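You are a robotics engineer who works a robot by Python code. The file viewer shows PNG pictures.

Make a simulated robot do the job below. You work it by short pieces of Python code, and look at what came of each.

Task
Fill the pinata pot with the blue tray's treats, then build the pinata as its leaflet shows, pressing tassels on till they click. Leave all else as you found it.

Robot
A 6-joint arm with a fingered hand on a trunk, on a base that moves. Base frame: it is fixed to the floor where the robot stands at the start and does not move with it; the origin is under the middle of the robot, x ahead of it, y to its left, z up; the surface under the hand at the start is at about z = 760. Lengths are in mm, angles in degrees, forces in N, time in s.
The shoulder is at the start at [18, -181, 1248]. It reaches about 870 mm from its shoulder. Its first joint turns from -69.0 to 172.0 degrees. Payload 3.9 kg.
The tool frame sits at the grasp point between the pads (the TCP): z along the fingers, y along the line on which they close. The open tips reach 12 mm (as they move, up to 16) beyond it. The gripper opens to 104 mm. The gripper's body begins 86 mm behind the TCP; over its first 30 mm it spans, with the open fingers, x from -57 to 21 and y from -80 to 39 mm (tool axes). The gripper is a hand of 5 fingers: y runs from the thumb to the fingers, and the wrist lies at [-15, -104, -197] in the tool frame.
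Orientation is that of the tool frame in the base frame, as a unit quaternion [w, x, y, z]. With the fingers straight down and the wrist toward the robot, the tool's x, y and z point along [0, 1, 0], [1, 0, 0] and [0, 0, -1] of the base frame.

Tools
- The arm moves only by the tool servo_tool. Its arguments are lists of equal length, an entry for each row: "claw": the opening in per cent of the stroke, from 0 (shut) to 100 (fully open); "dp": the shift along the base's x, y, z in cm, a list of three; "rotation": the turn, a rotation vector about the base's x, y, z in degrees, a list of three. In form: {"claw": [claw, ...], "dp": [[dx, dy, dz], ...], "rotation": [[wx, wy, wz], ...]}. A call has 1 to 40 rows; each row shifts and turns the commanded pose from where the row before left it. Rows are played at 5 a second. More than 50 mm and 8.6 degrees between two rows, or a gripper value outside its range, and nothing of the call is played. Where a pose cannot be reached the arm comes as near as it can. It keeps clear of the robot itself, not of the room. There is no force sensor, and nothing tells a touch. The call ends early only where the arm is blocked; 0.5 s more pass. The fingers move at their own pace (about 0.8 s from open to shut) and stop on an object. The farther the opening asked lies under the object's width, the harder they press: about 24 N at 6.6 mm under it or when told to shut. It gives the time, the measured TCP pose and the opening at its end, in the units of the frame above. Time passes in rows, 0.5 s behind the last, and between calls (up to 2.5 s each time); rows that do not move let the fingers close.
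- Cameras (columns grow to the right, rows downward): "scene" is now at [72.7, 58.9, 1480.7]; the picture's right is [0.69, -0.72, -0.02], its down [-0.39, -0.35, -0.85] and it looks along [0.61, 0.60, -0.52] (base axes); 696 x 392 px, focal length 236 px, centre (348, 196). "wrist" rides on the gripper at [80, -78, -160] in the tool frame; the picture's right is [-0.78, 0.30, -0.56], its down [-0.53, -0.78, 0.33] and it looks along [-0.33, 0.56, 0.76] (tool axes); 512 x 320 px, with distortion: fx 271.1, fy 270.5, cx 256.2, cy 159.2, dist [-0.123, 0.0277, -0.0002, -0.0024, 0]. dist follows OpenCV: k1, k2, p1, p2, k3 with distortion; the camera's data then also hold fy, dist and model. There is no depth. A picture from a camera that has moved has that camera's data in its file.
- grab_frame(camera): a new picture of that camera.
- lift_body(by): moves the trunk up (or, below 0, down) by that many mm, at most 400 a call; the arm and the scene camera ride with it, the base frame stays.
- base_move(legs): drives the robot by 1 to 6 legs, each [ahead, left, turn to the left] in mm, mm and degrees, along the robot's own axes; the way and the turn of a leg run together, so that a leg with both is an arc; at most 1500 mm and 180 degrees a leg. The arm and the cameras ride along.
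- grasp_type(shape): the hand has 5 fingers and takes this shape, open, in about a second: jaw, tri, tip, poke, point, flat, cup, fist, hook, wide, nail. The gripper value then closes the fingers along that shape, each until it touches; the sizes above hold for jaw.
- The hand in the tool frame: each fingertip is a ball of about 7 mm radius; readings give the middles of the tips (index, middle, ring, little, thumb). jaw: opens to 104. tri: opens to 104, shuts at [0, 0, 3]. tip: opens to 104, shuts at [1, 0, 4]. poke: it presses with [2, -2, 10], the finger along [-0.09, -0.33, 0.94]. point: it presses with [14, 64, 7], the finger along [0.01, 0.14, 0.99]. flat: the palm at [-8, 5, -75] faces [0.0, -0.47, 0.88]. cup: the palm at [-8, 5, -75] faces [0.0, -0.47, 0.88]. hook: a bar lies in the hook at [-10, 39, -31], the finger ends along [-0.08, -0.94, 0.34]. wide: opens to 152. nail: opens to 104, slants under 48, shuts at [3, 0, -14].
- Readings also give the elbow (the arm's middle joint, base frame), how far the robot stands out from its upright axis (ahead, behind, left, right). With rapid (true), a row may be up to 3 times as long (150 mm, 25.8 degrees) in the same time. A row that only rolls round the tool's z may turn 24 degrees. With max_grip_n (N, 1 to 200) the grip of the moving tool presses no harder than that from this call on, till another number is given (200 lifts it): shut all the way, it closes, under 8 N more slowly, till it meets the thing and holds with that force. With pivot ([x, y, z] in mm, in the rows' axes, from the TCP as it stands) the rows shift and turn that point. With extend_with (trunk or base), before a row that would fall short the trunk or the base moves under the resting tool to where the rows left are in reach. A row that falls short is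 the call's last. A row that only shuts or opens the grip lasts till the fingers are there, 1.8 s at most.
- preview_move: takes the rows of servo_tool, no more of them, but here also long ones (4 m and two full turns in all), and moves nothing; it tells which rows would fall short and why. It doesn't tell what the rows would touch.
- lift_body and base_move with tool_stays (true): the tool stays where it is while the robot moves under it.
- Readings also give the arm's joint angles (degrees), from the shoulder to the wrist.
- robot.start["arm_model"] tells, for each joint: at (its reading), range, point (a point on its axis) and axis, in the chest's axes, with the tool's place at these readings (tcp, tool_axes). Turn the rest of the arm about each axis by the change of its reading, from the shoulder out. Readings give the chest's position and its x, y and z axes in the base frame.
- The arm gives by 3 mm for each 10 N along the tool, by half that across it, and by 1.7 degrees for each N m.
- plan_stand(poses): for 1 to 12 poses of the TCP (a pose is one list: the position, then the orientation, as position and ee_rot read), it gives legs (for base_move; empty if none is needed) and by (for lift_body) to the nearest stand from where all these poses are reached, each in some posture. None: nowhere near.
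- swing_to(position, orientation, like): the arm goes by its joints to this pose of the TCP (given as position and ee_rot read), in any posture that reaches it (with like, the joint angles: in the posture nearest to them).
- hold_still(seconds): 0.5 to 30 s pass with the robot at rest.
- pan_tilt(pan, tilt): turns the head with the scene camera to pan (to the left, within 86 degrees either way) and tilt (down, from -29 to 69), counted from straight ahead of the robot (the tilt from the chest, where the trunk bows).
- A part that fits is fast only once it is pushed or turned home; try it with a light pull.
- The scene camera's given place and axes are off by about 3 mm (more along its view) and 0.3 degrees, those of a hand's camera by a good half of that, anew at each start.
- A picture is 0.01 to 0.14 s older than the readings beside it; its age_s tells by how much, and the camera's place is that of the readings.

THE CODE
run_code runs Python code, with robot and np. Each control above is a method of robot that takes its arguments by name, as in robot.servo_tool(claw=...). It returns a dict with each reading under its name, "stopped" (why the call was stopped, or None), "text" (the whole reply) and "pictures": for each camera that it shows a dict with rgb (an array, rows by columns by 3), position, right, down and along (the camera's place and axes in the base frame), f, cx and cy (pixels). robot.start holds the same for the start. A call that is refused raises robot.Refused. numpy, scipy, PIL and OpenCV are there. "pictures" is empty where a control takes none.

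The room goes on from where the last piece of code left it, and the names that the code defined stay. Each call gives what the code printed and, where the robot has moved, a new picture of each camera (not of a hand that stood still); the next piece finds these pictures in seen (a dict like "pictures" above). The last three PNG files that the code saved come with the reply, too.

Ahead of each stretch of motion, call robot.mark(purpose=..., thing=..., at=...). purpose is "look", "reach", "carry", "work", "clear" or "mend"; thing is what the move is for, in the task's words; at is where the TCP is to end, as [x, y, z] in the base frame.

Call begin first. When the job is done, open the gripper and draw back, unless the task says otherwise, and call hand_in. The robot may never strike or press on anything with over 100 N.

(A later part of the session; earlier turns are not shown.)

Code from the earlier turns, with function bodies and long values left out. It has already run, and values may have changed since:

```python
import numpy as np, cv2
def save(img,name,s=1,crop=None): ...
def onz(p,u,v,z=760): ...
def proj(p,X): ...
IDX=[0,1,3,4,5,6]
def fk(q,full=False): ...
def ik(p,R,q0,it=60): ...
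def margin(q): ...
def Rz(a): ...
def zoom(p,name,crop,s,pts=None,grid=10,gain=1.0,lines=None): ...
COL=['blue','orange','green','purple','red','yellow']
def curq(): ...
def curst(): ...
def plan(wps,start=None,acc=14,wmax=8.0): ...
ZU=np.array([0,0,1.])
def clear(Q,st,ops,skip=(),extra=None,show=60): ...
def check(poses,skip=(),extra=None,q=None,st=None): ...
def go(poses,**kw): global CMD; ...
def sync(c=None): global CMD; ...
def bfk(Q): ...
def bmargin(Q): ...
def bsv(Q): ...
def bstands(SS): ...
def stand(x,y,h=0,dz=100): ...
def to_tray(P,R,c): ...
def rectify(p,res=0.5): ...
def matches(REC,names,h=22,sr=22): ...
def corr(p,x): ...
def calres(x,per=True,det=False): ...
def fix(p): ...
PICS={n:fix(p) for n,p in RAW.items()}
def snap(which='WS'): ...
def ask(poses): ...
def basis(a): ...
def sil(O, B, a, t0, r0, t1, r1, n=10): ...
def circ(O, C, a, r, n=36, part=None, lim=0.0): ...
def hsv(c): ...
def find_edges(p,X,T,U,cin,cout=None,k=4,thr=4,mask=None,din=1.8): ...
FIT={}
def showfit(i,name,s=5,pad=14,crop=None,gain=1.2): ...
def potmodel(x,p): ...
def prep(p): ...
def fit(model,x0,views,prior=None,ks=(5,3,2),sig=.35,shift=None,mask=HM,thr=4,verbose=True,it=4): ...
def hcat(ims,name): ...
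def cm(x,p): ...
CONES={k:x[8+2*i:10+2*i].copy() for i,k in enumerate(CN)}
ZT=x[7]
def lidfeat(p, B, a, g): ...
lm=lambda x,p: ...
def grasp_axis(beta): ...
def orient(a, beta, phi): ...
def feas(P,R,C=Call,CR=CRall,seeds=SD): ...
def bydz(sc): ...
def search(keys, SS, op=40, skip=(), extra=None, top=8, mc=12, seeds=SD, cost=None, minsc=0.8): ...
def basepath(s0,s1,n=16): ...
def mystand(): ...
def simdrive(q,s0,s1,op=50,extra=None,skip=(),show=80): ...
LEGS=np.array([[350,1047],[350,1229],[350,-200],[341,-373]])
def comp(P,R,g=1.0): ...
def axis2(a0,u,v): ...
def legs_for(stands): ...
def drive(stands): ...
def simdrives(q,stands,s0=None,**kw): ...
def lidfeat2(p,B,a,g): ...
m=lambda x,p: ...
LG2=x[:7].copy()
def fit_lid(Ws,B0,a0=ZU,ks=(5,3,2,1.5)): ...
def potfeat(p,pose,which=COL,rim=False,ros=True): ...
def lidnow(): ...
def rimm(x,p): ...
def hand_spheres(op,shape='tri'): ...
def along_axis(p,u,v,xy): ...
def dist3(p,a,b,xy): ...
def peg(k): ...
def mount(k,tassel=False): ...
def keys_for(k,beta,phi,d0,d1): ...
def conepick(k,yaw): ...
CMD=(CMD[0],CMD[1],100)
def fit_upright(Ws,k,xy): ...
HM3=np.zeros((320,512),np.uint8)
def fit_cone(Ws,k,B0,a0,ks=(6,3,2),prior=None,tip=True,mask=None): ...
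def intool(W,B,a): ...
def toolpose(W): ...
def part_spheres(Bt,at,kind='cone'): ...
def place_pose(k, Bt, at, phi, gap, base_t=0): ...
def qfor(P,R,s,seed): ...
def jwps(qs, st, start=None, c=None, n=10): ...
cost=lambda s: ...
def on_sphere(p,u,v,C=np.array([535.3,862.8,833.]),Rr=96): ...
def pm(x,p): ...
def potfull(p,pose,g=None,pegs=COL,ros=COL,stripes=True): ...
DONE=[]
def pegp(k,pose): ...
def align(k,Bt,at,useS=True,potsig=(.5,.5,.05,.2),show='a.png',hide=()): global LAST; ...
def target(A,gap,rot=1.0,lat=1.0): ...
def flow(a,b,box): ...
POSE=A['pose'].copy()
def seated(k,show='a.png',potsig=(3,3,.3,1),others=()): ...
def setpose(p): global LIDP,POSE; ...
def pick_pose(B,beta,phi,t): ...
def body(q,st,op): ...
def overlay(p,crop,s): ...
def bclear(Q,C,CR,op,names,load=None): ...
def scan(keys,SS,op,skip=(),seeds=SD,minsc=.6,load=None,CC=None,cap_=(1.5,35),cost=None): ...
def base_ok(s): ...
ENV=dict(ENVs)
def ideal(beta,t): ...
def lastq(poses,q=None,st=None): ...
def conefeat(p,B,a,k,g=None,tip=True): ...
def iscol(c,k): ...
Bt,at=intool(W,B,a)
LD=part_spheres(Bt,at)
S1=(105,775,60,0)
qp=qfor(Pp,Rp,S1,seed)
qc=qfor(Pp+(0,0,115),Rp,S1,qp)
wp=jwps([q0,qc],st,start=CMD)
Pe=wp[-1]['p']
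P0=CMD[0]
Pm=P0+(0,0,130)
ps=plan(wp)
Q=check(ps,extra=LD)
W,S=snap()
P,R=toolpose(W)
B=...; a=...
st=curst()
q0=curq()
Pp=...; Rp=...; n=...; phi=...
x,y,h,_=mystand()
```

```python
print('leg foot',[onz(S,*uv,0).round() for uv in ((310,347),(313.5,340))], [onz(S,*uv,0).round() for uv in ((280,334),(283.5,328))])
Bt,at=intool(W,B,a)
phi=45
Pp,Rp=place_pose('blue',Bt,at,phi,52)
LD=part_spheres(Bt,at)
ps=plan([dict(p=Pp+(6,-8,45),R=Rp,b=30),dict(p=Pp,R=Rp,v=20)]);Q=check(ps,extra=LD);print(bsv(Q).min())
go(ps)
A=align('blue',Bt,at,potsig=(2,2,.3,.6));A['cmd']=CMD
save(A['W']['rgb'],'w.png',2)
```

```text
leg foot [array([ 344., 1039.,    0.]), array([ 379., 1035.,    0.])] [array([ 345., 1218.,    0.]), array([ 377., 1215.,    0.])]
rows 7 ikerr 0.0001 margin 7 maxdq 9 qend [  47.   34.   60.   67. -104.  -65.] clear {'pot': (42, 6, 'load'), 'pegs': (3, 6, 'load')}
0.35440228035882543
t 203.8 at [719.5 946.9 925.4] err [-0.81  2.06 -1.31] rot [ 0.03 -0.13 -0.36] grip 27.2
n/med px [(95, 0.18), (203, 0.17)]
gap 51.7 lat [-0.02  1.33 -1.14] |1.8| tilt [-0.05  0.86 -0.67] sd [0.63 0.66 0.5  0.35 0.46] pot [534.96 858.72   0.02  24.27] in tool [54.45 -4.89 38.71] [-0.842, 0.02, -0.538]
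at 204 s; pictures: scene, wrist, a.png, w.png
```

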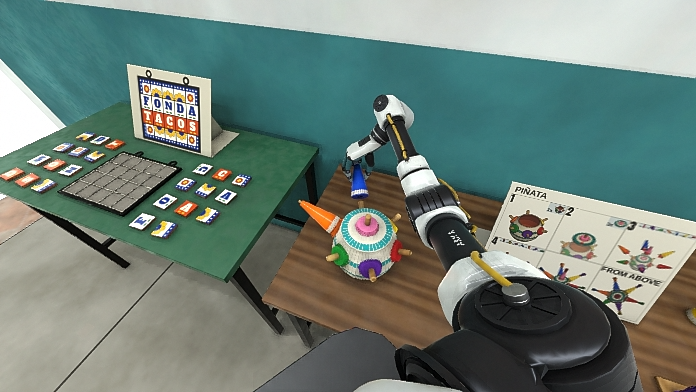

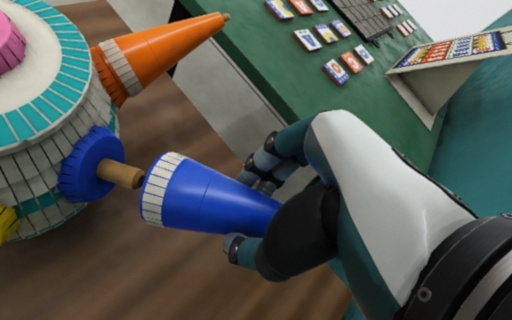

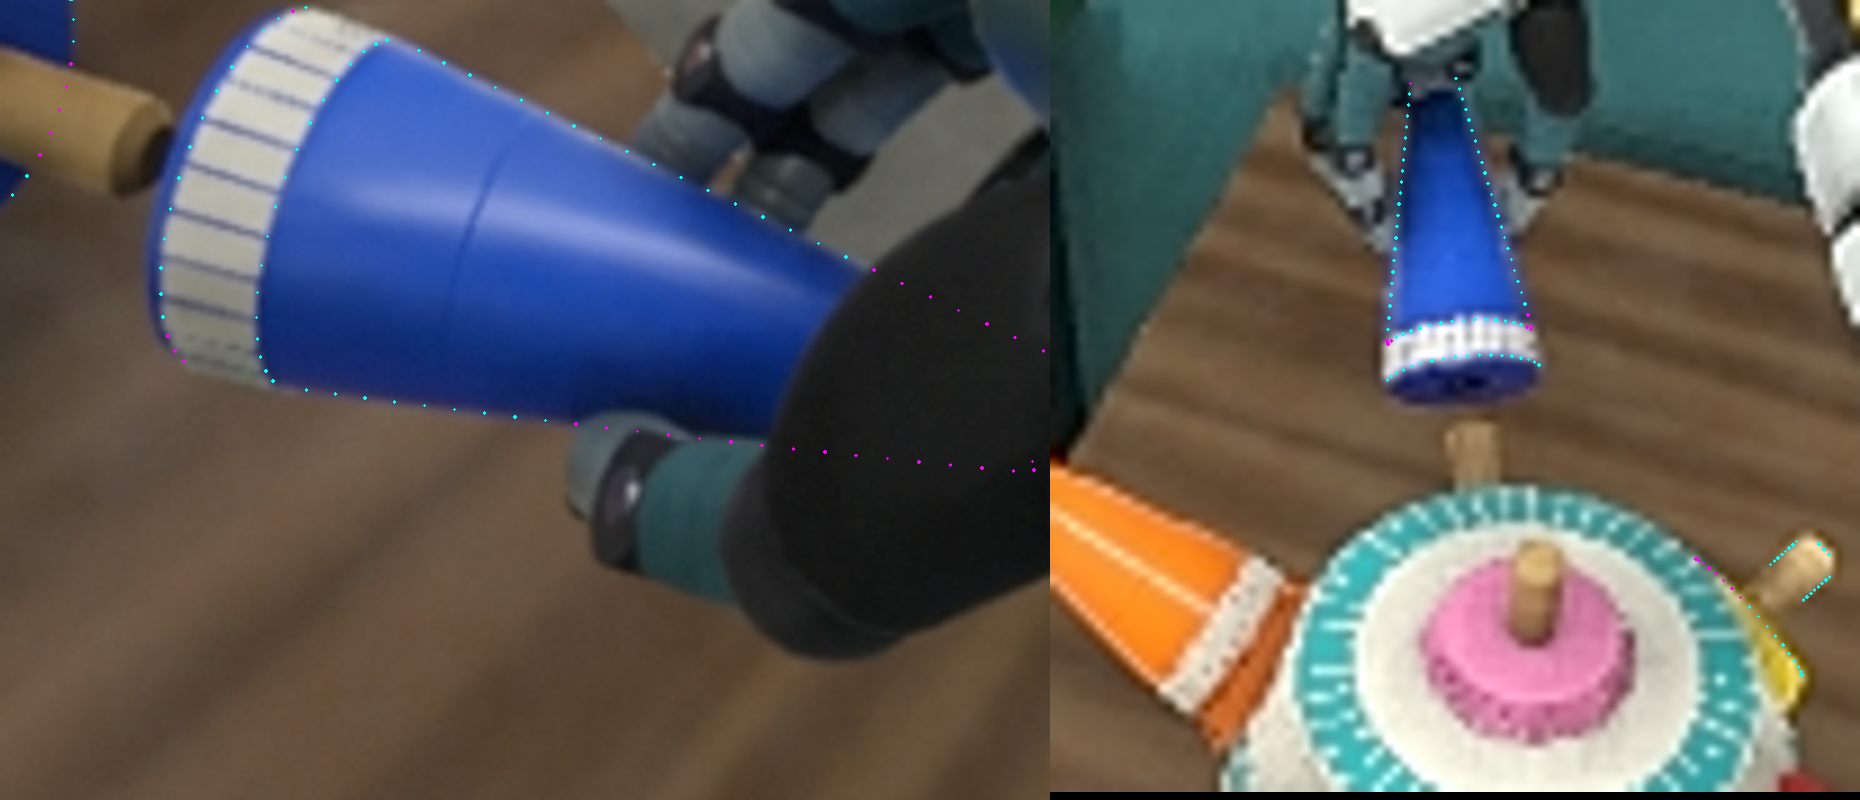

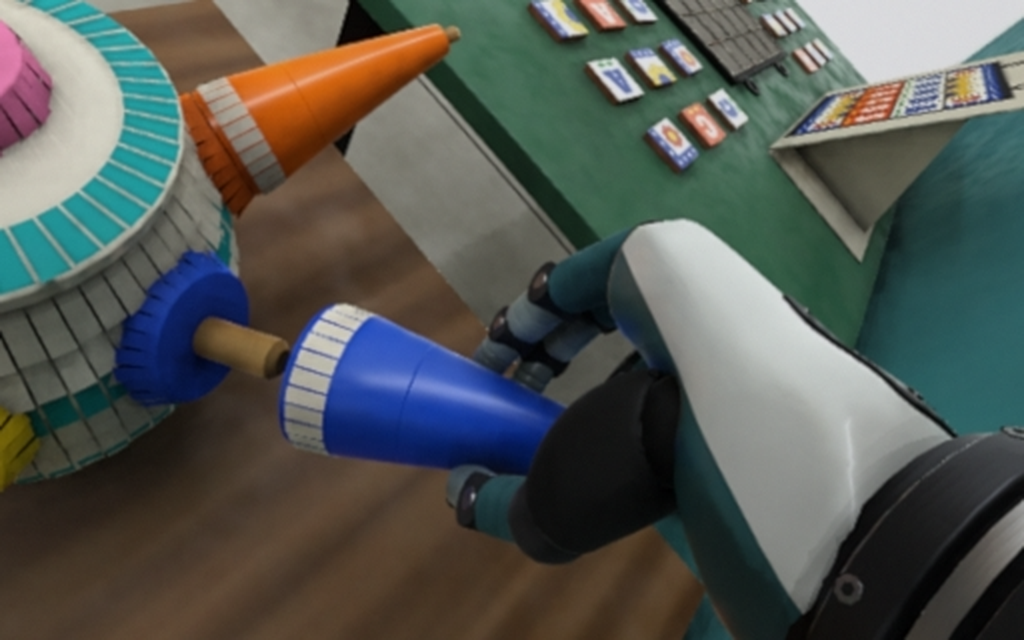

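```python
def align(k,Bt,at,useS=True,potsig=(.5,.5,.05,.2),show='a.png',hide=(),withk=False,crop=(70,130,300,300)):
    global LAST
    W,S=snap();W['O0']=W['position'];S['O0']=S['position'];W['mask']=HM3
    P,R=toolpose(W);B0=P+R@Bt;a0=R@at
    def m(x,p):
        pg=[c for c in COL if c not in DONE and (c!=k or withk) and c not in hide]
        F=potfull(p,x[5:9],pegs=pg,ros=[c for c in COL if c not in DONE and c not in hide])
        if k=='pink': F+=lidfeat2(p,pegp('pink',x[5:9])[0],ZU,LG2)[:2]
        G=conefeat(p,x[:3],axis2(a0,x[3],x[4]),k,tip='dist' in p)
        return F+G
    def pr(x):
        d=R.T@(x[:3]-B0);return np.r_[(x[5:9]-POSE)/potsig,d/[4,4,1.5],x[3:5]/3]
    x,sd=fit(m,np.r_[B0,0,0,POSE],[W,S] if useS else [W],shift=(.7,.08),ks=(6,3,2,1.5),prior=pr)
    B=x[:3];a=axis2(a0,x[3],x[4]);Bp,ap=pegp(k,x[5:9]);d=B-Bp;gap=d@ap;lat=d-gap*ap;tilt=np.degrees(np.cross(a,ap))
    Bt2,at2=intool(FIT['cams'][0],B,a)
    print('gap %.1f'%gap,'lat',lat,'|%.1f|'%np.linalg.norm(lat),'tilt',tilt,'sd',sd[:5],'pot',x[5:9],'in tool',Bt2,at2.round(3).tolist())
    LAST=dict(B=B,a=a,Bp=Bp,ap=ap,gap=gap,lat=lat,Bt=Bt2,at=at2,pose=x[5:9],W=W,S=S,cmd=CMD)
    if show:
        c=proj(S,Bp+40*ap);hcat([showfit(0,None,4,crop=crop)]+([showfit(1,None,8,crop=(c[0]-45,c[1]-42,c[0]+45,c[1]+43))] if useS else []),show)
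    return LAST
A=align('blue',Bt,at,potsig=(2,2,.3,.6),withk=True)
```

```text
n/med px [(112, 0.18), (221, 0.18)]
gap 51.8 lat [ 0.03  1.19 -1.11] |1.6| tilt [-0.06  0.79 -0.58] sd [0.63 0.65 0.49 0.34 0.46] pot [534.95 858.76   0.03  24.33] in tool [54.48 -4.89 38.64] [-0.843, 0.019, -0.538]
at 204 s; pictures: a.png
```

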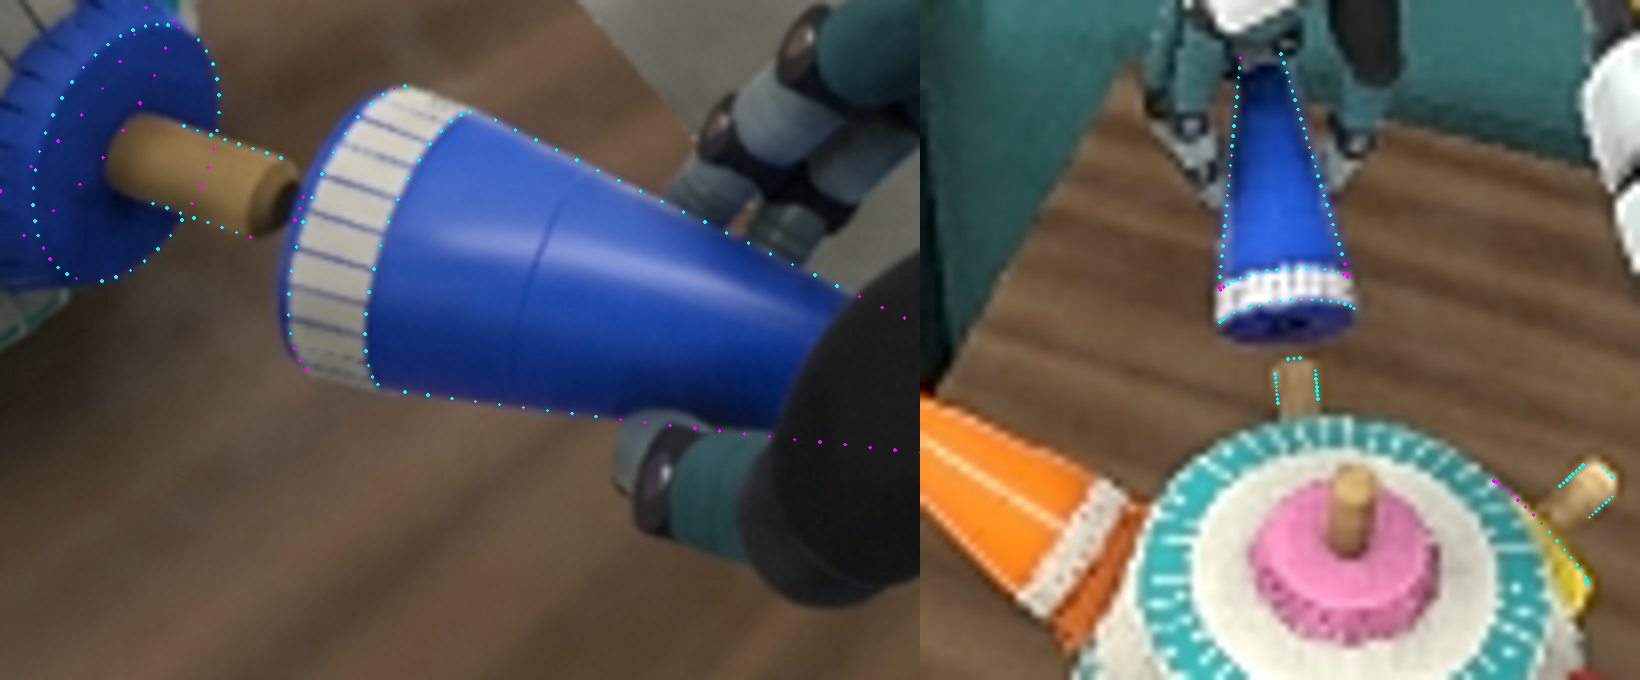

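```python
Bt,at=A['Bt'],A['at'];setpose(A['pose'])
robot.mark(purpose='work',thing='blue cone onto the blue peg',at=[float(v) for v in target(A,2,.7)[0]])
P1,R1=target(A,41,.7);P2,R2=target(A,20,.7)
ps=plan([dict(p=P1,R=R1,v=8,b=2),dict(p=P2,R=R2,v=6)]);check(ps);go(ps)
A=align('blue',Bt,at)
```

```text
rows 6 ikerr 0.0000 margin 11 maxdq 2 qend [  38.   37.   72.   73. -102.  -59.] clear {'pegs': (37, 5, 'hand')}
t 205.4 at [695.4 932.7 913.8] err [ 0.89  1.27 -0.2 ] rot [ 0.29 -0.05  0.14] grip 27.2
n/med px [(107, 0.18), (201, 0.14)]
gap 19.9 lat [-0.08 -0.07  0.23] |0.3| tilt [-0.25  0.79 -0.21] sd [0.44 0.49 0.45 0.33 0.45] pot [535.03 858.7   -0.    24.22] in tool [54.4  -4.77 38.41] [-0.837, 0.014, -0.546]
at 205 s; pictures: scene, wrist, a.png
```

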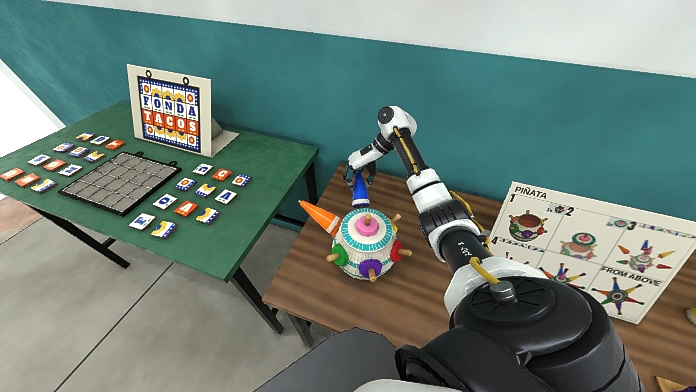

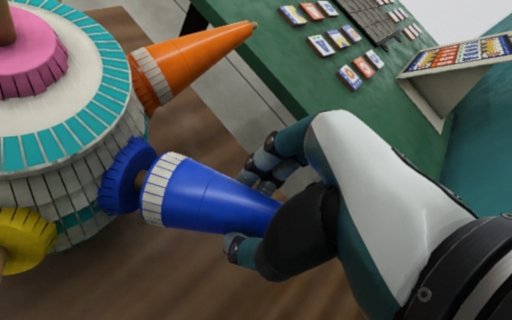

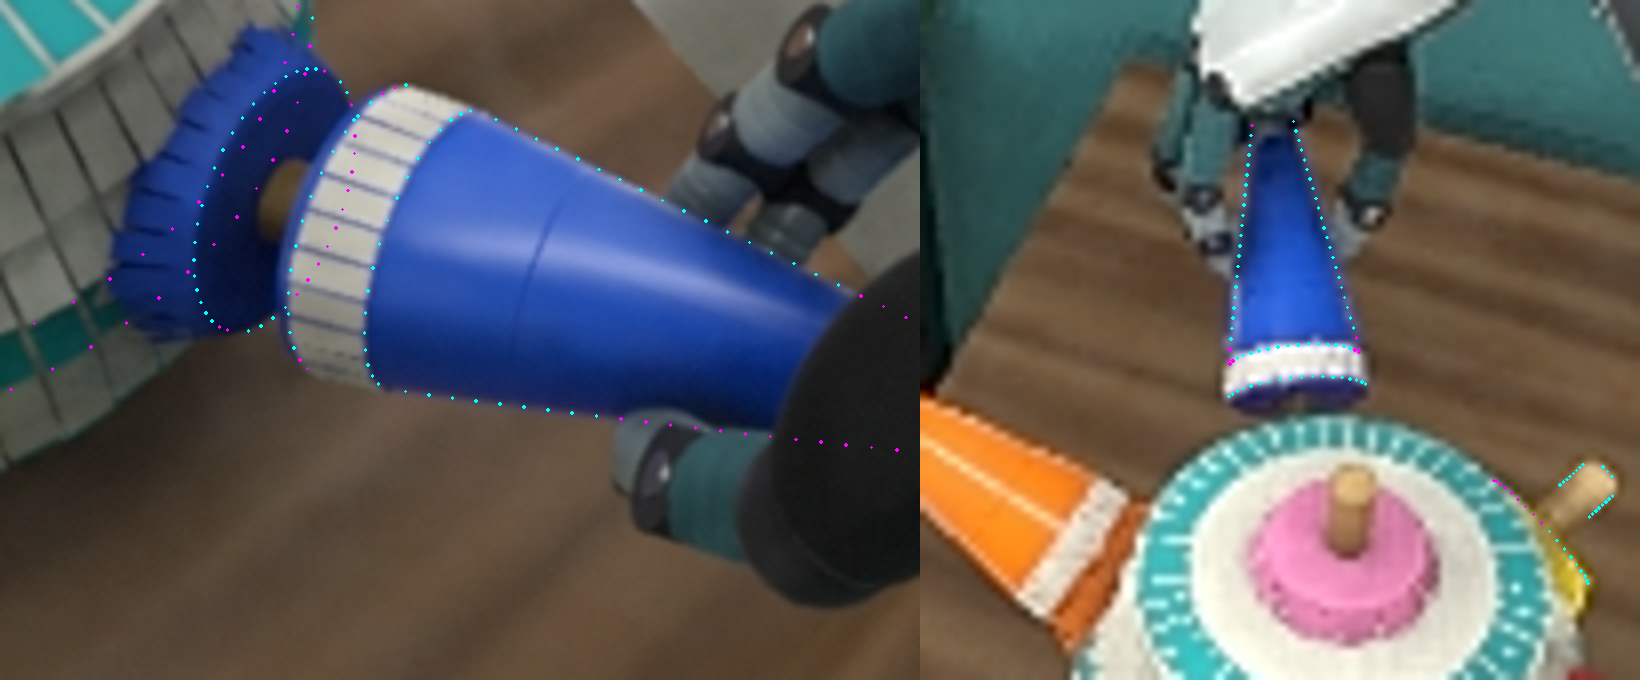

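```python
Bt,at=A['Bt'],A['at']
P2,R2=target(A,1.0,.4,.5)
ps=plan([dict(p=P2,R=R2,v=6)]);go(ps)
A=align('blue',Bt,at,potsig=(2,2,.1,.5))
```

```text
t 206.6 at [680.8 926.  905.1] err [ 1.68  1.59 -0.54] rot [0.28 0.08 0.12] grip 27.3
n/med px [(90, 0.15), (200, 0.18)]
gap 3.2 lat [-0.12 -0.16  0.38] |0.4| tilt [-0.12 -0.1   0.32] sd [0.64 0.66 0.48 0.34 0.46] pot [534.51 859.31  -0.01  24.39] in tool [54.08 -4.6  38.01] [-0.841, 0.012, -0.54]
at 207 s; pictures: scene, wrist, a.png
```

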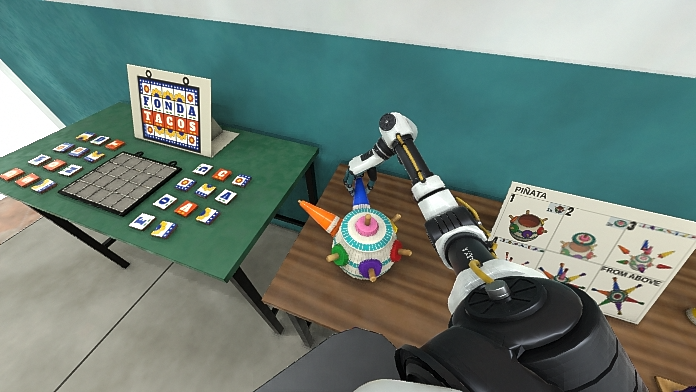

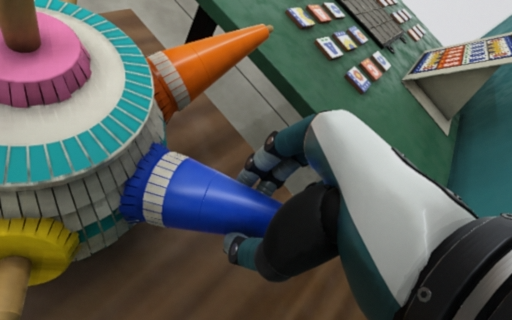

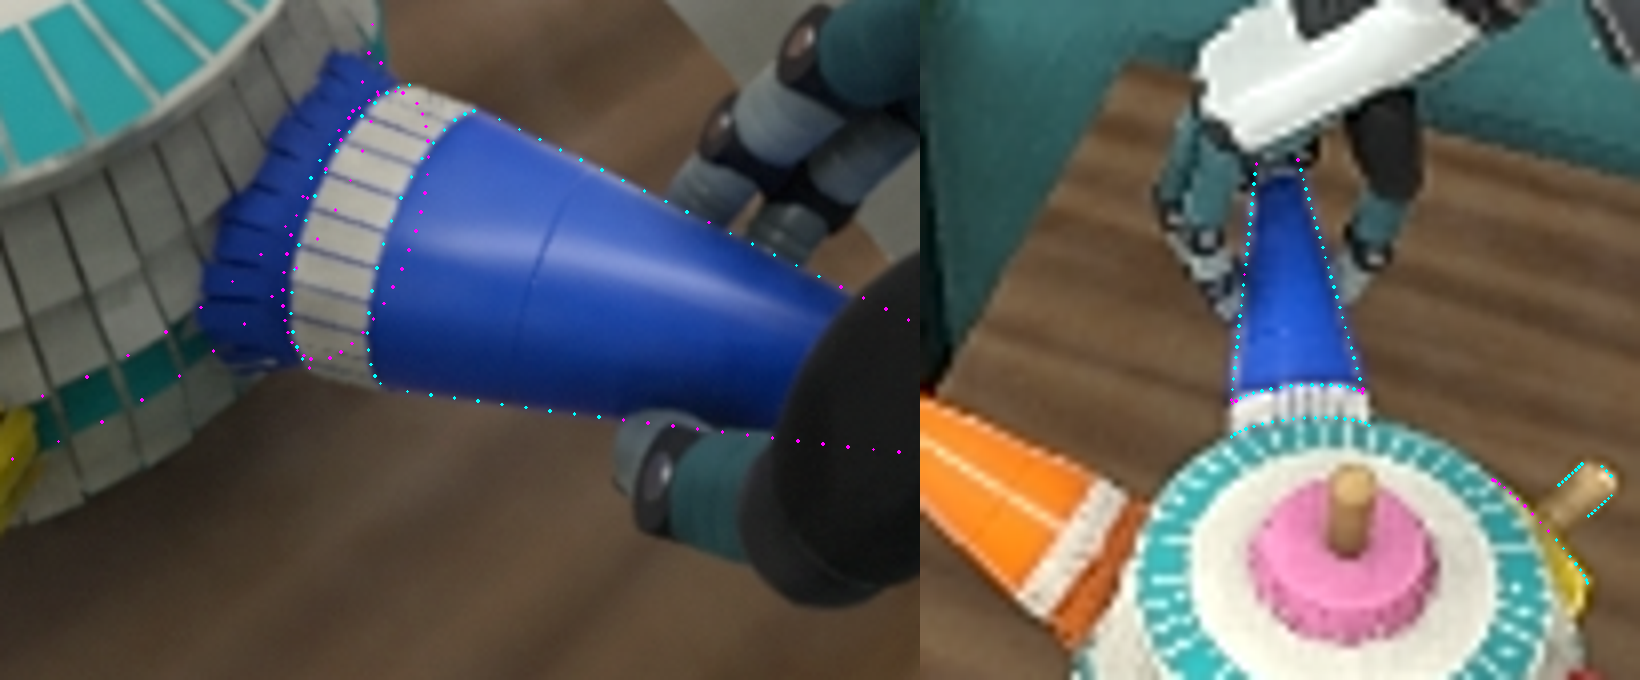

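```python
seenst=[]
for n,p in PICS.items():
    if 'r' in p and 'robot x, y, heading' in p['r']:
        b=np.round(p['r']['robot x, y, heading'])
        if not seenst or np.abs(b-seenst[-1]).max()>4: seenst.append(b);print(n,b,p['r'].get('stands out'),p['r'].get('trunk travel left (down, up)'),'leg',np.linalg.norm(LEGS-b[:2],axis=1).min().round())
print(robot.start['text'] if 'text' in robot.start else robot.start.keys())
```

```text
W16 [-100.  697.   20.] [404.0, 309.0, 284.0, 699.0] [-452.0, 6.0] leg 570.0
W33 [48. 51. 40.] [483.0, 316.0, 284.0, 450.0] [-452.0, 6.0] leg 393.0
W50 [-149.  777.   40.] [536.0, 325.0, 284.0, 598.0] [-352.0, 106.0] leg 567.0
W59 [ 77. 788.  52.] [635.0, 307.0, 293.0, 507.0] [-352.0, 106.0] leg 376.0
W64 [-161. 1187.   43.] [592.0, 306.0, 292.0, 588.0] [-352.0, 106.0] leg 513.0
W74 [  2. 747.  20.] [461.0, 306.0, 284.0, 458.0] [-352.0, 106.0] leg 459.0
W80 [ 86. 762.  52.] [529.0, 319.0, 296.0, 598.0] [-352.0, 106.0] leg 388.0
time_s: 0.0
position: [499.4, -175.4, 1066.0]
ee_rot: [-0.001, 0.707, 0.707, 0.0]
grip_width: 103.9
shape: jaw
fingertips: [[5.7, 57.6, 2.8], [-10.9, 58.0, 3.3], [-27.7, 58.7, 0.3], [-43.2, 56.8, -19.0], [-0.4, -59.4, 1.9]]
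joint angles: [39.5, 17.5, 0.0, 115.7, -160.7, 115.2, -171.8]
elbow: [235.5, -280.1, 1020.1]
trunk travel left (down, up): [-352.0, 106.0]
robot x, y, heading: [0.4, 3.8, -0.1]
stands out: [575.0, 284.0, 284.0, 345.0]
chest position: [-20.2, -2.4, 1247.8]
chest axes: [[0.9995, 0.0001, -0.0321], [0.0, 1.0, 0.0024], [0.0321, -0.0024, 0.9995]]
head pan, tilt: [43.7, 30.3]
at 207 s; pictures: none, as the robot has not moved
```

```python
LEGS=np.array([[344,1038],[345,1216],[344,-191],[341,-373]],float)
def base_ok(s,xm=80): return s[0]<=xm and np.linalg.norm(LEGS-np.array(s[:2]),axis=1).min()>372
setpose(A['pose']);mount('blue')
SSr=[(x,y,h,0) for x in (-160,-100,-40,20,50,80) for y in range(-300,451,50) for h in range(-20,101,10)]
SSr=[s for s in SSr if base_ok(s)];CCr=bstands(SSr)
Bp=np.r_[CONES['purple'],ZT]
for beta in (0,-20,-40):
  for phi in (-30,0,30,60,90,120):
    P,R=pick_pose(Bp,beta,phi,66)
    keys=[(P,R),(P+(0,0,70),R)]
    o=scan(keys,SSr,52,skip=('c_purple',),CC=CCr)
    if o: print(beta,phi,o[:2])
```

```text
0 -30 [(-0.94, 0.73, -32, 'leaflet', (50, 400, 40, 0), [39, 44, 33, 9, -52, 45]), (-0.94, 1.21, -32, 'leaflet', (80, 350, 30, 0), [43, 29, 41, -5, -58, 47])]
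0 0 [(-1.02, 0.61, -35, 'leaflet', (50, 400, 40, 0), [36, 50, 35, 39, -46, 1]), (-1.03, 1.01, -36, 'leaflet', (80, 400, 30, 0), [40, 39, 42, 28, -51, 3])]
0 30 [(-0.5, 0.92, -17, 'leaflet', (80, 350, 40, 0), [27, 53, 48, 64, -53, -29]), (-0.5, 1.08, -17, 'leaflet', (80, 200, 30, 0), [49, 25, 42, 30, -56, -22])]
0 60 [(-0.07, 0.22, -2, 'leaflet', (80, 150, 60, 0), [-1, 69, 59, 98, -46, -42]), (-0.07, 0.88, -2, 'leaflet', (80, 200, 50, 0), [27, 55, 47, 76, -62, -52])]
-20 -30 [(-0.93, 0.52, -32, 'leaflet', (50, 450, 50, 0), [10, 59, 43, 26, -45, 27]), (-0.93, 0.7, -32, 'leaflet', (20, 300, 50, 0), [38, 44, 31, 0, -51, 27])]
-20 0 [(-1.19, -1.0, -41, 'leaflet', (50, 100, 70, 0), [-22, 70, 74, 29, -45, 52]), (-1.19, -1.0, -41, 'leaflet', (80, 200, 60, 0), [-28, 72, 81, 27, -41, 53])]
-20 30 [(-0.67, 0.67, -23, 'leaflet', (80, 400, 30, 0), [43, 43, 37, 58, -54, -73]), (-0.67, -1.0, -23, 'leaflet', (20, 100, 70, 0), [-23, 74, 65, 63, -21, 1])]
-20 60 [(0.6, 0.9, 22, 'leaflet', (80, 250, 40, 0), [36, 47, 45, 72, -66, -90]), (0.47, 0.71, 17, 'leaflet', (80, 250, 50, 0), [9, 64, 56, 97, -53, -85])]
-40 -30 [(-1.18, 1.42, -41, 'leaflet', (50, 200, 50, 0), [32, 32, 45, -24, -59, 23]), (-1.18, 1.51, -41, 'leaflet', (50, 300, 50, 0), [18, 43, 53, -10, -56, 23])]
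-40 0 [(-1.13, -1.0, -39, 'leaflet', (50, 400, 50, 0), [-19, 64, 62, 16, -18, 19]), (-1.13, -1.0, -39, 'leaflet', (80, 350, 50, 0), [-27, 66, 74, 3, -26, 37])]
-40 30 [(-0.39, 1.3, -13, 'leaflet', (80, 100, 20, 0), [48, 2, 43, 16, -38, -73]), (-0.39, 1.34, -13, 'leaflet', (20, 50, 60, 0), [12, 47, 64, 30, -32, -33])]
-40 60 [(0.8, 1.2, 27, 'leaflet', (80, 250, 40, 0), [22, 52, 55, 93, -56, -117]), (0.75, 1.15, 26, 'leaflet', (80, 150, 30, 0), [43, 27, 47, 63, -60, -114])]
at 207 s; pictures: none, as the robot has not moved
```

```python
import time
t0=time.time()
SSr=[(x,y,h,dz) for x in (-40,0,30,55,80) for y in range(-100,351,25) for h in range(0,91,10) for dz in (0,)]
SSr=[s for s in SSr if base_ok(s)];CCr=bstands(SSr)
for beta in (0,-15,-30,-45,-60):
  for phi in (45,55,65,75,85,95):
    P,R=pick_pose(Bp,beta,phi,68)
    keys=[(P,R),(P+(0,0,70),R)]
    o=scan(keys,SSr,52,skip=('c_purple',),CC=CCr,cap_=(1.5,45))
    if o and o[0][0]>.3: print(beta,phi,o[:2])
print(time.time()-t0)
```

```text
0 75 [(0.51, 0.77, 27, 'leaflet', (80, 75, 60, 0), [28, 56, 44, 79, -66, -59]), (0.49, 0.74, 27, 'leaflet', (80, 100, 60, 0), [25, 59, 44, 84, -65, -61])]
-15 65 [(0.62, 1.04, 28, 'leaflet', (80, 200, 50, 0), [21, 58, 53, 84, -61, -78]), (0.62, 0.93, 31, 'leaflet', (80, 225, 50, 0), [19, 60, 51, 88, -62, -82])]
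-15 75 [(0.65, 0.98, 38, 'leaflet', (80, 75, 60, 0), [16, 60, 56, 88, -60, -78]), (0.57, 0.86, 46, 'leaflet', (80, 100, 50, 0), [39, 46, 44, 69, -70, -86])]
-15 85 [(0.47, 0.7, 57, 'table', (80, 75, 60, 0), [29, 57, 42, 85, -71, -95]), (0.44, 0.66, 57, 'table', (80, 100, 60, 0), [26, 59, 42, 89, -71, -97])]
-30 55 [(0.41, 0.63, 18, 'leaflet', (55, 300, 50, 0), [13, 65, 42, 107, -53, -110]), (0.4, 0.6, 21, 'leaflet', (80, 350, 40, 0), [29, 57, 39, 91, -62, -113])]
-30 65 [(0.68, 1.02, 30, 'leaflet', (80, 225, 40, 0), [33, 47, 48, 79, -65, -107]), (0.63, 1.13, 28, 'leaflet', (80, 200, 40, 0), [34, 45, 51, 76, -65, -104])]
-30 75 [(0.81, 1.21, 43, 'leaflet', (80, 75, 50, 0), [30, 47, 53, 78, -64, -103]), (0.79, 1.18, 44, 'leaflet', (80, 100, 50, 0), [28, 50, 54, 82, -64, -105])]
-30 85 [(0.6, 0.91, 52, 'leaflet', (80, 75, 60, 0), [17, 61, 49, 102, -65, -117]), (0.54, 0.81, 52, 'leaflet', (80, 100, 60, 0), [14, 63, 47, 107, -65, -120])]
-45 45 [(0.43, 0.64, 19, 'leaflet', (55, 50, 60, 0), [-4, 55, 76, 50, -21, -50]), (0.34, 0.72, 15, 'leaflet', (0, -25, 70, 0), [5, 57, 59, 62, -21, -63])]
-45 55 [(0.65, 0.97, 31, 'leaflet', (80, 325, 40, 0), [16, 59, 49, 110, -53, -131]), (0.62, 1.14, 27, 'leaflet', (80, 300, 40, 0), [15, 58, 54, 106, -49, -126])]
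-45 65 [(0.71, 1.43, 31, 'c_yellow', (80, 125, 40, 0), [29, 41, 58, 80, -56, -118]), (0.71, 1.25, 31, 'c_yellow', (55, 100, 50, 0), [21, 51, 56, 92, -49, -118])]
-45 75 [(0.83, 1.28, 37, 'leaflet', (80, 75, 50, 0), [23, 50, 56, 95, -57, -126]), (0.82, 1.23, 37, 'leaflet', (80, 100, 50, 0), [20, 53, 55, 100, -57, -129])]
-45 85 [(0.57, 0.86, 37, 'leaflet', (80, 75, 60, 0), [13, 62, 45, 119, -63, -144]), (0.51, 0.76, 37, 'leaflet', (80, 100, 60, 0), [11, 64, 42, 122, -65, -147])]
-60 45 [(0.43, 0.92, 19, 'leaflet', (55, 275, 40, 0), [12, 54, 57, 115, -33, -141]), (0.43, 1.21, 19, 'leaflet', (80, 100, 40, 0), [16, 33, 75, 59, -28, -100])]
-60 55 [(0.43, 0.7, 19, 'c_yellow', (80, 325, 40, 0), [16, 58, 39, 128, -55, -162]), (0.43, 0.93, 19, 'c_yellow', (80, 275, 30, 0), [32, 42, 45, 101, -55, -151])]
-60 65 [(0.37, 0.91, 16, 'c_yellow', (80, 125, 50, 0), [5, 58, 61, 127, -39, -150]), (0.37, 0.98, 16, 'c_yellow', (80, 100, 50, 0), [7, 55, 64, 120, -38, -145])]
-60 75 [(0.53, 0.99, 23, 'leaflet', (80, 100, 50, 0), [19, 53, 47, 119, -57, -157]), (0.53, 0.79, 23, 'leaflet', (80, 125, 50, 0), [18, 55, 44, 122, -60, -160])]
4.404685020446777
at 207 s; pictures: none, as the robot has not moved
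```

```python
t0=time.time()
Bg=np.r_[CONES['green'],ZT]
for xm in (80,110):
  SSg=[(x,y,h,dz) for x in (xm-30,xm) for y in range(0,701,25) for h in range(30,111,10) for dz in (-50,0,50,100)]
  SSg=[s for s in SSg if base_ok(s,xm)];CCg=bstands(SSg)
  res=[]
  for beta in (10,-5,-20,-35,-50):
    for phi in (70,80,90,100,110,120):
      P,R=pick_pose(Bg,beta,phi,80)
      o=scan([(P,R)],SSg,48,skip=('c_green','c_purple','c_yellow','tassels'),CC=CCg,cap_=(1.2,40),minsc=.3)
      if o: res.append((o[0][0],beta,phi,o[0]))
  res.sort(key=lambda r:-r[0])
  print(xm);[print(r) for r in res[:7]]
print(time.time()-t0)
```

```text
80
(0.59, -35, 90, (0.59, 0.82, 23, 'leaflet', (80, 250, 70, 0), [0, 71, 49, 126, -58, -130]))
(0.51, -20, 100, (0.51, 0.63, 20, 'leaflet', (80, 250, 70, -50), [18, 71, 46, 106, -76, -108]))
(0.46, -35, 100, (0.46, 0.6, 18, 'leaflet', (80, 125, 80, -50), [8, 74, 43, 124, -66, -129]))
(0.34, -20, 90, (0.34, 0.5, 13, 'leaflet', (80, 150, 80, -50), [-13, 84, 54, 133, -51, -98]))
(0.33, 10, 90, (0.33, 0.4, 13, 'leaflet', (80, 275, 70, -50), [26, 69, 37, 95, -75, -58]))
(0.32, -35, 80, (0.32, 0.64, 12, 'leaflet', (80, 350, 60, -50), [-12, 82, 62, 140, -48, -124]))
(0.29, -5, 100, (0.29, 0.35, 16, 'leaflet', (80, 275, 70, -50), [31, 67, 35, 91, -83, -90]))
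110
(0.83, -35, 90, (0.83, 1.01, 33, 'leaflet', (110, 250, 70, 50), [-5, 67, 52, 127, -53, -132]))
(0.76, -20, 100, (0.76, 0.91, 30, 'leaflet', (110, 225, 70, 0), [9, 67, 53, 107, -67, -105]))
(0.71, -35, 100, (0.71, 0.85, 34, 'leaflet', (110, 250, 70, 0), [-3, 72, 51, 131, -64, -137]))
(0.48, -35, 110, (0.48, 0.69, 19, 'wall', (110, 250, 70, -50), [5, 75, 47, 127, -78, -140]))
(0.44, -20, 110, (0.44, 0.53, 17, 'wall', (110, 300, 70, 0), [11, 69, 39, 111, -81, -126]))
(0.44, -50, 100, (0.44, 0.72, 17, 'leaflet', (110, 225, 70, -50), [-11, 79, 52, 153, -64, -159]))
(0.4, -5, 100, (0.4, 0.73, 16, 'leaflet', (110, 250, 70, -50), [5, 75, 57, 111, -69, -79]))
6.710468053817749
at 207 s; pictures: none, as the robot has not moved
```

```python
SSp=[(x,y,h,0) for x in range(-320,81,50) for y in range(400,1301,50) for h in range(-30,91,10)]
SSp=[s for s in SSp if base_ok(s)];CCp=bstands(SSp)
SSr=[(x,y,h,0) for x in (-220,-160,-100,-40,20,60) for y in range(-300,451,50) for h in range(-20,91,10)]
SSr=[s for s in SSr if base_ok(s)];CCr=bstands(SSr)
By=np.r_[CONES['yellow'],ZT]
for beta in (0,-20,-40):
    Bi,ai=ideal(beta,66)
    for phi in (0,20,40,60,80,100):
        keys=[place_pose('yellow',Bi,ai,phi,g) for g in (55,2)]
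        o=scan(keys,SSp,52,skip=('tassels',),CC=CCp,cost=lambda s:.001*max(s[0],0)+.0002*abs(s[1]-600))
        if o and o[0][0]>.5: print('place',beta,phi,o[:2])
    for phi in (-30,0,30,60):
        P,R=pick_pose(By,beta,phi,66)
        o=scan([(P,R),(P+(0,0,70),R)],SSr,52,skip=('c_yellow',),CC=CCr,cost=lambda s:.001*max(s[0],0)+.0002*abs(s[1]-300))
        if o and o[0][0]>.5: print('pick',beta,phi,o[:2])
```

```text
place 0 0 [(0.64, 1.1, 37, 'pegs', (80, 550, 70, 0), [10, 68, 74, 95, -92, 92]), (0.6, 1.04, 37, 'pegs', (80, 650, 60, 0), [15, 64, 75, 89, -99, 86])]
place 0 20 [(0.87, 1.44, 37, 'pegs', (80, 550, 60, 0), [26, 51, 74, 78, -93, 75]), (0.85, 1.44, 36, 'pegs', (80, 450, 70, 0), [26, 54, 70, 78, -89, 79])]
place 0 40 [(0.91, 1.59, 35, 'leaflet', (80, 550, 60, 0), [17, 57, 78, 90, -77, 57]), (0.9, 1.72, 35, 'leaflet', (80, 500, 60, 0), [27, 47, 73, 78, -82, 58])]
pick 0 -30 [(1.0, 1.63, 58, 'table', (-40, 300, 20, 0), [34, 32, 54, 5, -60, 38]), (0.99, 1.49, 58, 'table', (-40, 300, 30, 0), [14, 48, 67, 18, -61, 51])]
pick 0 0 [(0.99, 1.49, 58, 'table', (-40, 300, 20, 0), [33, 38, 55, 32, -55, -1]), (0.99, 1.79, 58, 'table', (-40, 250, 20, 0), [31, 34, 62, 26, -58, 5])]
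pick 0 30 [(0.98, 1.51, 58, 'table', (-40, 200, 30, 0), [18, 50, 68, 59, -56, -20]), (0.98, 1.51, 58, 'table', (-40, 200, 20, 0), [38, 33, 56, 45, -64, -31])]
pick 0 60 [(0.96, 1.55, 58, 'table', (20, 200, 20, 0), [32, 39, 62, 65, -78, -59]), (0.95, 1.62, 58, 'table', (-40, 50, 30, 0), [35, 34, 61, 55, -73, -48])]
place -20 0 [(0.65, 1.12, 34, 'pegs', (80, 550, 70, 0), [20, 62, 71, 82, -98, 61]), (0.6, 1.05, 34, 'pegs', (80, 700, 60, 0), [10, 69, 76, 91, -95, 53])]
place -20 20 [(0.89, 1.46, 34, 'pegs', (80, 600, 60, 0), [19, 58, 79, 82, -89, 45]), (0.86, 1.45, 34, 'pegs', (80, 450, 70, 0), [31, 50, 68, 69, -91, 48])]
place -20 40 [(0.91, 1.83, 34, 'pegs', (80, 600, 50, 0), [30, 43, 77, 73, -88, 25]), (0.9, 1.72, 34, 'pegs', (80, 650, 50, 0), [22, 52, 81, 83, -83, 24])]
pick -20 -30 [(1.0, 1.7, 55, 'table', (-40, 300, 20, 0), [34, 29, 55, -2, -57, 10]), (1.0, 1.68, 55, 'table', (-40, 300, 30, 0), [16, 44, 67, 11, -59, 23])]
pick -20 0 [(1.0, 1.77, 55, 'table', (-40, 300, 20, 0), [28, 37, 63, 30, -52, -26]), (0.99, 2.02, 55, 'table', (-40, 250, 20, 0), [27, 32, 67, 22, -55, -21])]
pick -20 30 [(0.99, 1.58, 51, 'c_red', (-40, 250, 20, 0), [31, 39, 61, 54, -59, -64]), (0.98, 1.87, 51, 'c_red', (-40, 200, 20, 0), [30, 34, 67, 47, -60, -58])]
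pick -20 60 [(0.97, 1.51, 50, 'c_red', (-40, 150, 30, 0), [25, 47, 63, 76, -68, -86]), (0.96, 1.49, 50, 'c_red', (20, 250, 20, 0), [26, 47, 63, 78, -74, -94])]
place -40 0 [(0.6, 1.06, 32, 'pegs', (80, 700, 60, 0), [9, 68, 85, 80, -95, 38]), (0.57, 0.95, 32, 'pegs', (30, 750, 60, 0), [19, 66, 68, 74, -100, 23])]
place -40 20 [(0.9, 1.46, 32, 'pegs', (30, 600, 60, 0), [31, 51, 72, 61, -93, 19]), (0.86, 1.39, 32, 'pegs', (30, 750, 50, 0), [27, 55, 74, 69, -94, 10])]
place -40 40 [(0.9, 1.71, 32, 'pegs', (30, 600, 40, 0), [49, 23, 61, 46, -89, -7]), (0.9, 1.87, 32, 'pegs', (30, 600, 50, 0), [35, 40, 75, 60, -84, 3])]
place -40 60 [(0.63, 1.4, 24, 'leaflet', (30, 450, 70, 0), [8, 64, 82, 87, -45, 1]), (0.62, 1.81, 25, 'leaflet', (80, 400, 70, 0), [12, 54, 89, 69, -50, 13])]
pick -40 -30 [(1.0, 1.78, 52, 'table', (-40, 300, 20, 0), [27, 26, 59, -16, -49, -1]), (1.0, 1.95, 52, 'table', (-40, 300, 30, 0), [11, 40, 69, -6, -52, 11])]
pick -40 0 [(1.0, 1.76, 46, 'c_red', (-40, 300, 20, 0), [17, 37, 71, 24, -39, -40]), (1.0, 1.85, 46, 'c_red', (-40, 300, 10, 0), [32, 23, 61, 20, -41, -55])]
pick -40 60 [(0.97, 1.51, 52, 'table', (20, 250, 20, 0), [18, 52, 64, 97, -66, -125]), (0.96, 1.75, 52, 'table', (-40, 100, 30, 0), [15, 48, 74, 86, -56, -108])]
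at 207 s; pictures: none, as the robot has not moved
```

```python
def bez(Ps,f):
    Z=np.array(Ps,float)
    while len(Z)>1: Z=Z[:-1]*(1-f)+Z[1:]*f
    return Z[0]
def swing(start,q0,q1,st,mids=None,c=None,qm=()):
    # orientation from the joint-space path; position on a Bezier through control points mids (None: joint path)
    wp=jwps([q0,*qm,q1],st,start=start,c=c)
    if mids is not None:
        Pe=wp[-1]['p'].copy()
        for i,w in enumerate(wp): w['p']=bez([start[0],*mids,Pe],(i+1)/len(wp))
    return wp
def here(q,st=None):
    c,cr=curst() if st is None else st;p,R=fk(q);return c+cr@p,cr@R
def rep(ps,show=False,**kw):
    Q=check(ps,**kw);print('  sv min %.2f'%bsv(Q).min(),'j2 min %.0f'%Q[:,1].min())
    if show: print(np.c_[np.array([p[0] for p in ps]),Q[:,IDX]].round().astype(int))
    return Q
beta=-20
for phi in (0,15,30,45):
    P,R=pick_pose(By,beta,phi,66)
    SS=[(x,y,h,0) for x in (-100,-70,-40,-10) for y in range(-50,301,25) for h in (30,40,50)];SS=[s for s in SS if base_ok(s)]
    print(phi,scan([(P,R),(P+(0,0,70),R),(P+(-20,0,160),R),(P+(-40,0,240),R)],SS,52,skip=('c_yellow',),cost=lambda s:.0002*abs(s[1]-300)+.002*abs(s[2]-50))[:3])
```

```text
0 [(0.94, 1.65, 55, 'table', (-100, 175, 30, 0), [31, 34, 59, 19, -52, -15]), (0.93, 1.63, 55, 'table', (-100, 150, 30, 0), [32, 32, 59, 15, -53, -13]), (0.93, 1.51, 55, 'table', (-70, 150, 30, 0), [23, 34, 71, 16, -57, -8])]
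15 [(0.93, 1.61, 55, 'table', (-100, 150, 30, 0), [31, 36, 61, 32, -53, -33]), (0.93, 1.79, 55, 'table', (-100, 125, 30, 0), [32, 33, 61, 28, -53, -31]), (0.92, 1.53, 55, 'table', (-100, 0, 40, 0), [25, 32, 70, 18, -56, -14])]
30 [(0.93, 1.56, 51, 'c_red', (-100, 125, 30, 0), [33, 36, 58, 45, -56, -53]), (0.92, 1.65, 51, 'c_red', (-100, 100, 30, 0), [34, 34, 59, 41, -56, -51]), (0.92, 1.51, 51, 'c_red', (-70, 100, 30, 0), [25, 36, 72, 41, -57, -44])]
45 [(0.92, 1.61, 42, 'c_red', (-100, -25, 40, 0), [29, 37, 66, 48, -58, -54]), (0.92, 1.66, 42, 'c_red', (-70, 75, 30, 0), [30, 36, 67, 52, -62, -63]), (0.91, 1.58, 42, 'c_red', (-70, -50, 40, 0), [23, 35, 76, 43, -59, -46])]
at 207 s; pictures: none, as the robot has not moved
```

```python
phi=20;S1=(-90,90,35,0)
Pk,Rk=pick_pose(By,beta,phi,66)
qk=qfor(Pk,Rk,S1,np.array([31,36,0,61,32,-53,-33.]));print(qk[IDX].round())
Ph=Pk+(-40,0,235);qh=qfor(Ph,Rk,S1,qk);print(qh[IDX].round(),here(qh)[0])
P0,R0,_=CMD;st=curst();q0=curq()
Pr=P0-75*R0[:,2]+15*peg('blue')[1];qr=qfor(Pr,R0,st,q0);print(Pr,qr[IDX].round())
wp=[dict(p=Pr,c=52,b=30)]+swing((Pr,R0,52),qr,qh,st,mids=[Pr+(0,0,90)])
ps=plan(wp,start=(P0,R0,52));Q=rep(ps,True)
simdrives(qh,[S1],op=52)
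```

```text
[ 22.  38.  71.  33. -54. -27.]
[ 24.  61. 101.  48. -80.  -8.] [ 816.02  829.36 1064.42]
[702.83 930.63 986.09] [  45.   39.   74.   76. -109.  -53.]
rows 13 ikerr 0.0002 margin 8 maxdq 8 qend [ 24.  61. 101.  48. -80.  -8.] clear {'pegs': (36, 0, 'hand'), 'c_blue': (11, 0, 'hand')}
  sv min 0.30 j2 min 39
[[ 682  925  914   34   39   77   76 -101  -56]
 [ 688  927  935   37   39   77   76 -103  -55]
 [ 697  929  968   42   39   76   76 -107  -53]
 [ 704  930  999   43   40   80   74 -107  -46]
 [ 707  927 1015   42   41   86   71 -106  -38]
 [ 713  922 1029   41   42   90   66 -105  -31]
 [ 722  914 1042   40   43   94   62 -105  -25]
 [ 734  903 1052   39   44   97   57 -103  -21]
 [ 751  888 1060   37   47   99   53 -101  -17]
 [ 773  868 1064   34   51  101   50  -95  -14]
 [ 794  849 1065   29   55  102   48  -88  -11]
 [ 810  835 1065   26   59  101   48  -82   -9]
 [ 816  829 1064   24   61  101   48  -80   -8]]
drive {'leaflet': (26, 'hand')} maxx 86 legs 378 tcp end [ 627.7   -69.99 1064.59]
at 207 s; pictures: none, as the robot has not moved
```

```python
for off in ((-70,0,270),(-100,-30,260),(-60,40,280)):
    Ph=Pk+off;qh=qfor(Ph,Rk,S1,qk);print(off,qh[IDX].round(),here(qh)[0],bsv(qh[None]),margin(qh));simdrives(qh,[S1],op=52)
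Ph=Pk+(-60,0,275);qh=qfor(Ph,Rk,S1,qk)
wp=[dict(p=Pr,c=52,b=30)]+swing((Pr,R0,52),qr,qh,st,mids=[Pr+(0,0,90)])
ps=plan(wp,start=(P0,R0,52));Q=rep(ps,True)
simdrives(qh,[S1],op=52)
ps2=plan([dict(p=Pk+(0,0,190),b=60),dict(p=Pk+(0,0,100))],start=(Ph,Rk,52));rep(ps2,True,q=qh,st=stand(*S1))
```

```text
(-70, 0, 270) [ 14.  78. 110.  59. -72.   5.] [ 787.44  820.36 1099.44] [0.07] 33.98370746666349
drive {'leaflet': (60, 'hand')} maxx 86 legs 378 tcp end [ 597.72  -69.98 1099.59]
Traceback (most recent call last):
  File "code129", line 2, in <module>
    Ph=Pk+off;qh=qfor(Ph,Rk,S1,qk);print(off,qh[IDX].round(),here(qh)[0],bsv(qh[None]),margin(qh));simdrives(qh,[S1],op=52)
                 ~~~~^^^^^^^^^^^^^
  File "code84", line 12, in qfor
    c,cr=stand(*s) if len(s)==4 else s;q,n=ik(cr.T@(P-c),cr.T@R,seed,80);assert n<3e-3,n;return q
                                                                                ^^^^^^
AssertionError: 0.22473949501222262
at 207 s; pictures: none, as the robot has not moved
```

```python
def travel(qa,qb,stands,op=52,load=None,skip=(),need=55,n=1500,seed=0,s0=None,zmin=0,need_arm=None):
    # posture to drive in: close to the way from qa (here) to qb (at the last stand)
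    rng=np.random.default_rng(seed);s0=mystand() if s0 is None else s0;path=[];s=s0
    for t in stands:
        p=basepath(s,t);path+=list(p[::max(1,len(p)//14)])+[p[-1]];s=t
    names=[k for k in ENV if k not in skip];best=None;mu=None;sg=np.array([14,16,0,14,14,14,10.])
    pa=fk(qa);pb=fk(qb)
    for it in range(4):
        f=rng.random((n,1));Q=(qa*(1-f)+qb*f if mu is None else mu)+rng.normal(size=(n,7))*sg*(1 if it==0 else .5**it*1.2)
        if mu is not None: Q[0]=mu
        p,R,_,_=bfk(Q)
        ang=lambda A:np.degrees(np.arccos(np.clip((np.einsum('nij,ij->n',R,A)-1)/2,-1,1)))
        cost=np.linalg.norm(p-pa[0],axis=1)+np.linalg.norm(p-pb[0],axis=1)+2.5*(ang(pa[1])+ang(pb[1]))+.5*(np.abs(Q-qa).sum(1)+np.abs(Q-qb).sum(1))
        cost+=3000*np.clip(.27-bsv(Q),0,9)+30*np.clip(14-bmargin(Q),0,99)+30*np.clip(-Q[:,1],0,99)+20*np.clip(Q[:,5]+25,0,999)
        idx=np.argsort(cost)[:n//2];cl=np.full(len(idx),1e3)
        for s in path:
            c,cr=stand(*s);m=len(idx);d,_=bclear(Q[idx],np.tile(c,(m,1)),np.tile(cr,(m,1,1)),op,names,load);cl=np.minimum(cl,d)
        tot=cost[idx]+25*np.clip(need-cl,0,999);j=np.argmin(tot);mu=Q[idx[j]];best=(tot[j],cl[j]);n=500
    print('travel',mu[IDX].round(),'cost %.0f clear %.0f sv %.2f'%(*best,bsv(mu[None])[0]),'here',here(mu,stand(*s0))[0].round(),'there',here(mu,stand(*stands[-1]))[0].round())
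    return mu
t0=time.time()
qk2=qfor(Pk+(0,0,130),Rk,S1,qk)
qh=travel(qr,qk2,[S1]);print(time.time()-t0)
wp=[dict(p=Pr,c=52,b=30)]+swing((Pr,R0,52),qr,qh,st,mids=[Pr+(0,0,70)])
ps=plan(wp,start=(P0,R0,52));Q=rep(ps,True)
simdrives(qh,[S1],op=52)
Ph,Rh=here(qh,stand(*S1))
ps2=plan([dict(p=Pk+(0,0,190),R=Rk,b=60),dict(p=Pk+(0,0,100))],start=(Ph,Rh,52));rep(ps2,True,q=qh,st=stand(*S1))
```

```text
travel [ 36.  47.  93.  81. -99. -43.] cost 472 clear 56 sv 0.47 here [ 691.  916. 1018.] there [ 534.   59. 1018.]
8.018607139587402
rows 7 ikerr 0.0001 margin 7 maxdq 7 qend [ 36.  47.  93.  81. -99. -43.] clear {'pegs': (35, 0, 'hand'), 'c_blue': (11, 0, 'hand')}
  sv min 0.43 j2 min 39
[[ 681  925  914   34   39   77   76 -101  -56]
 [ 687  926  932   37   39   77   76 -103  -55]
 [ 696  929  961   41   39   76   76 -106  -54]
 [ 703  931  999   45   40   77   77 -108  -51]
 [ 699  929 1028   43   43   84   79 -107  -45]
 [ 691  925 1025   38   46   91   81 -102  -43]
 [ 688  924 1018   36   47   93   81  -99  -43]]
drive {'leaflet': (52, 'hand')} maxx 86 legs 378 tcp end [ 534.09   58.65 1018.07]
rows 11 ikerr 0.0002 margin 17 maxdq 9 qend [ 24.  46.  83.  37. -66. -21.] clear {'c_yellow': (37, 10, 'hand')}
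  sv min 0.41 j2 min 46
[[ 539   54 1018   35   48   93   80  -98  -42]
 [ 549   44 1018   34   49   94   78  -96  -40]
 [ 566   28 1018   32   51   94   75  -92  -38]
 [ 586    9 1019   31   53   95   70  -88  -34]
 [ 605  -10 1019   30   54   94   65  -84  -30]
 [ 625  -29 1019   29   53   93   58  -81  -26]
 [ 645  -48 1017   29   52   91   50  -79  -23]
 [ 665  -67  997   28   50   88   41  -75  -20]
 [ 668  -70  961   26   48   86   38  -70  -20]
 [ 668  -70  939   24   46   84   37  -67  -21]
 [ 668  -70  930   24   46   83   37  -66  -21]]
at 207 s; pictures: none, as the robot has not moved
```

```python
robot.mark(purpose='clear',thing='blue cone',at=[float(v) for v in here(qh)[0]])
Pr=P0-60*R0[:,2]+10*peg('blue')[1];qr=qfor(Pr,R0,st,q0)
wp=[dict(p=Pr,c=52,b=30)]+swing((Pr,R0,52),qr,qh,st,mids=[Pr+(0,0,25)])
ps=[(P0,R0,52)]+plan(wp,start=(P0,R0,52));rep(ps)
go(ps)
pose,W,S=seated('blue')
```

```text
rows 7 ikerr 0.0001 margin 9 maxdq 8 qend [ 36.  47.  93.  81. -99. -43.] clear {'pegs': (30, 0, 'hand'), 'c_blue': (7, 0, 'hand')}
  sv min 0.44 j2 min 38
t 209.3 at [ 686.7  924.7 1017.4] err [-1.39  0.66 -0.68] rot [-0.25  0.19 -0.11] grip 54.0
n/med px [(131, 0.12), (201, 0.18)]
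gap 3.3 lat [-0.13  0.28  0.01] el 25.1 az 24.3 sd [0.7  0.71 0.65 0.31 0.63] pot [534.7  858.87   0.02  24.16]
at 209 s; pictures: scene, wrist, a.png
```

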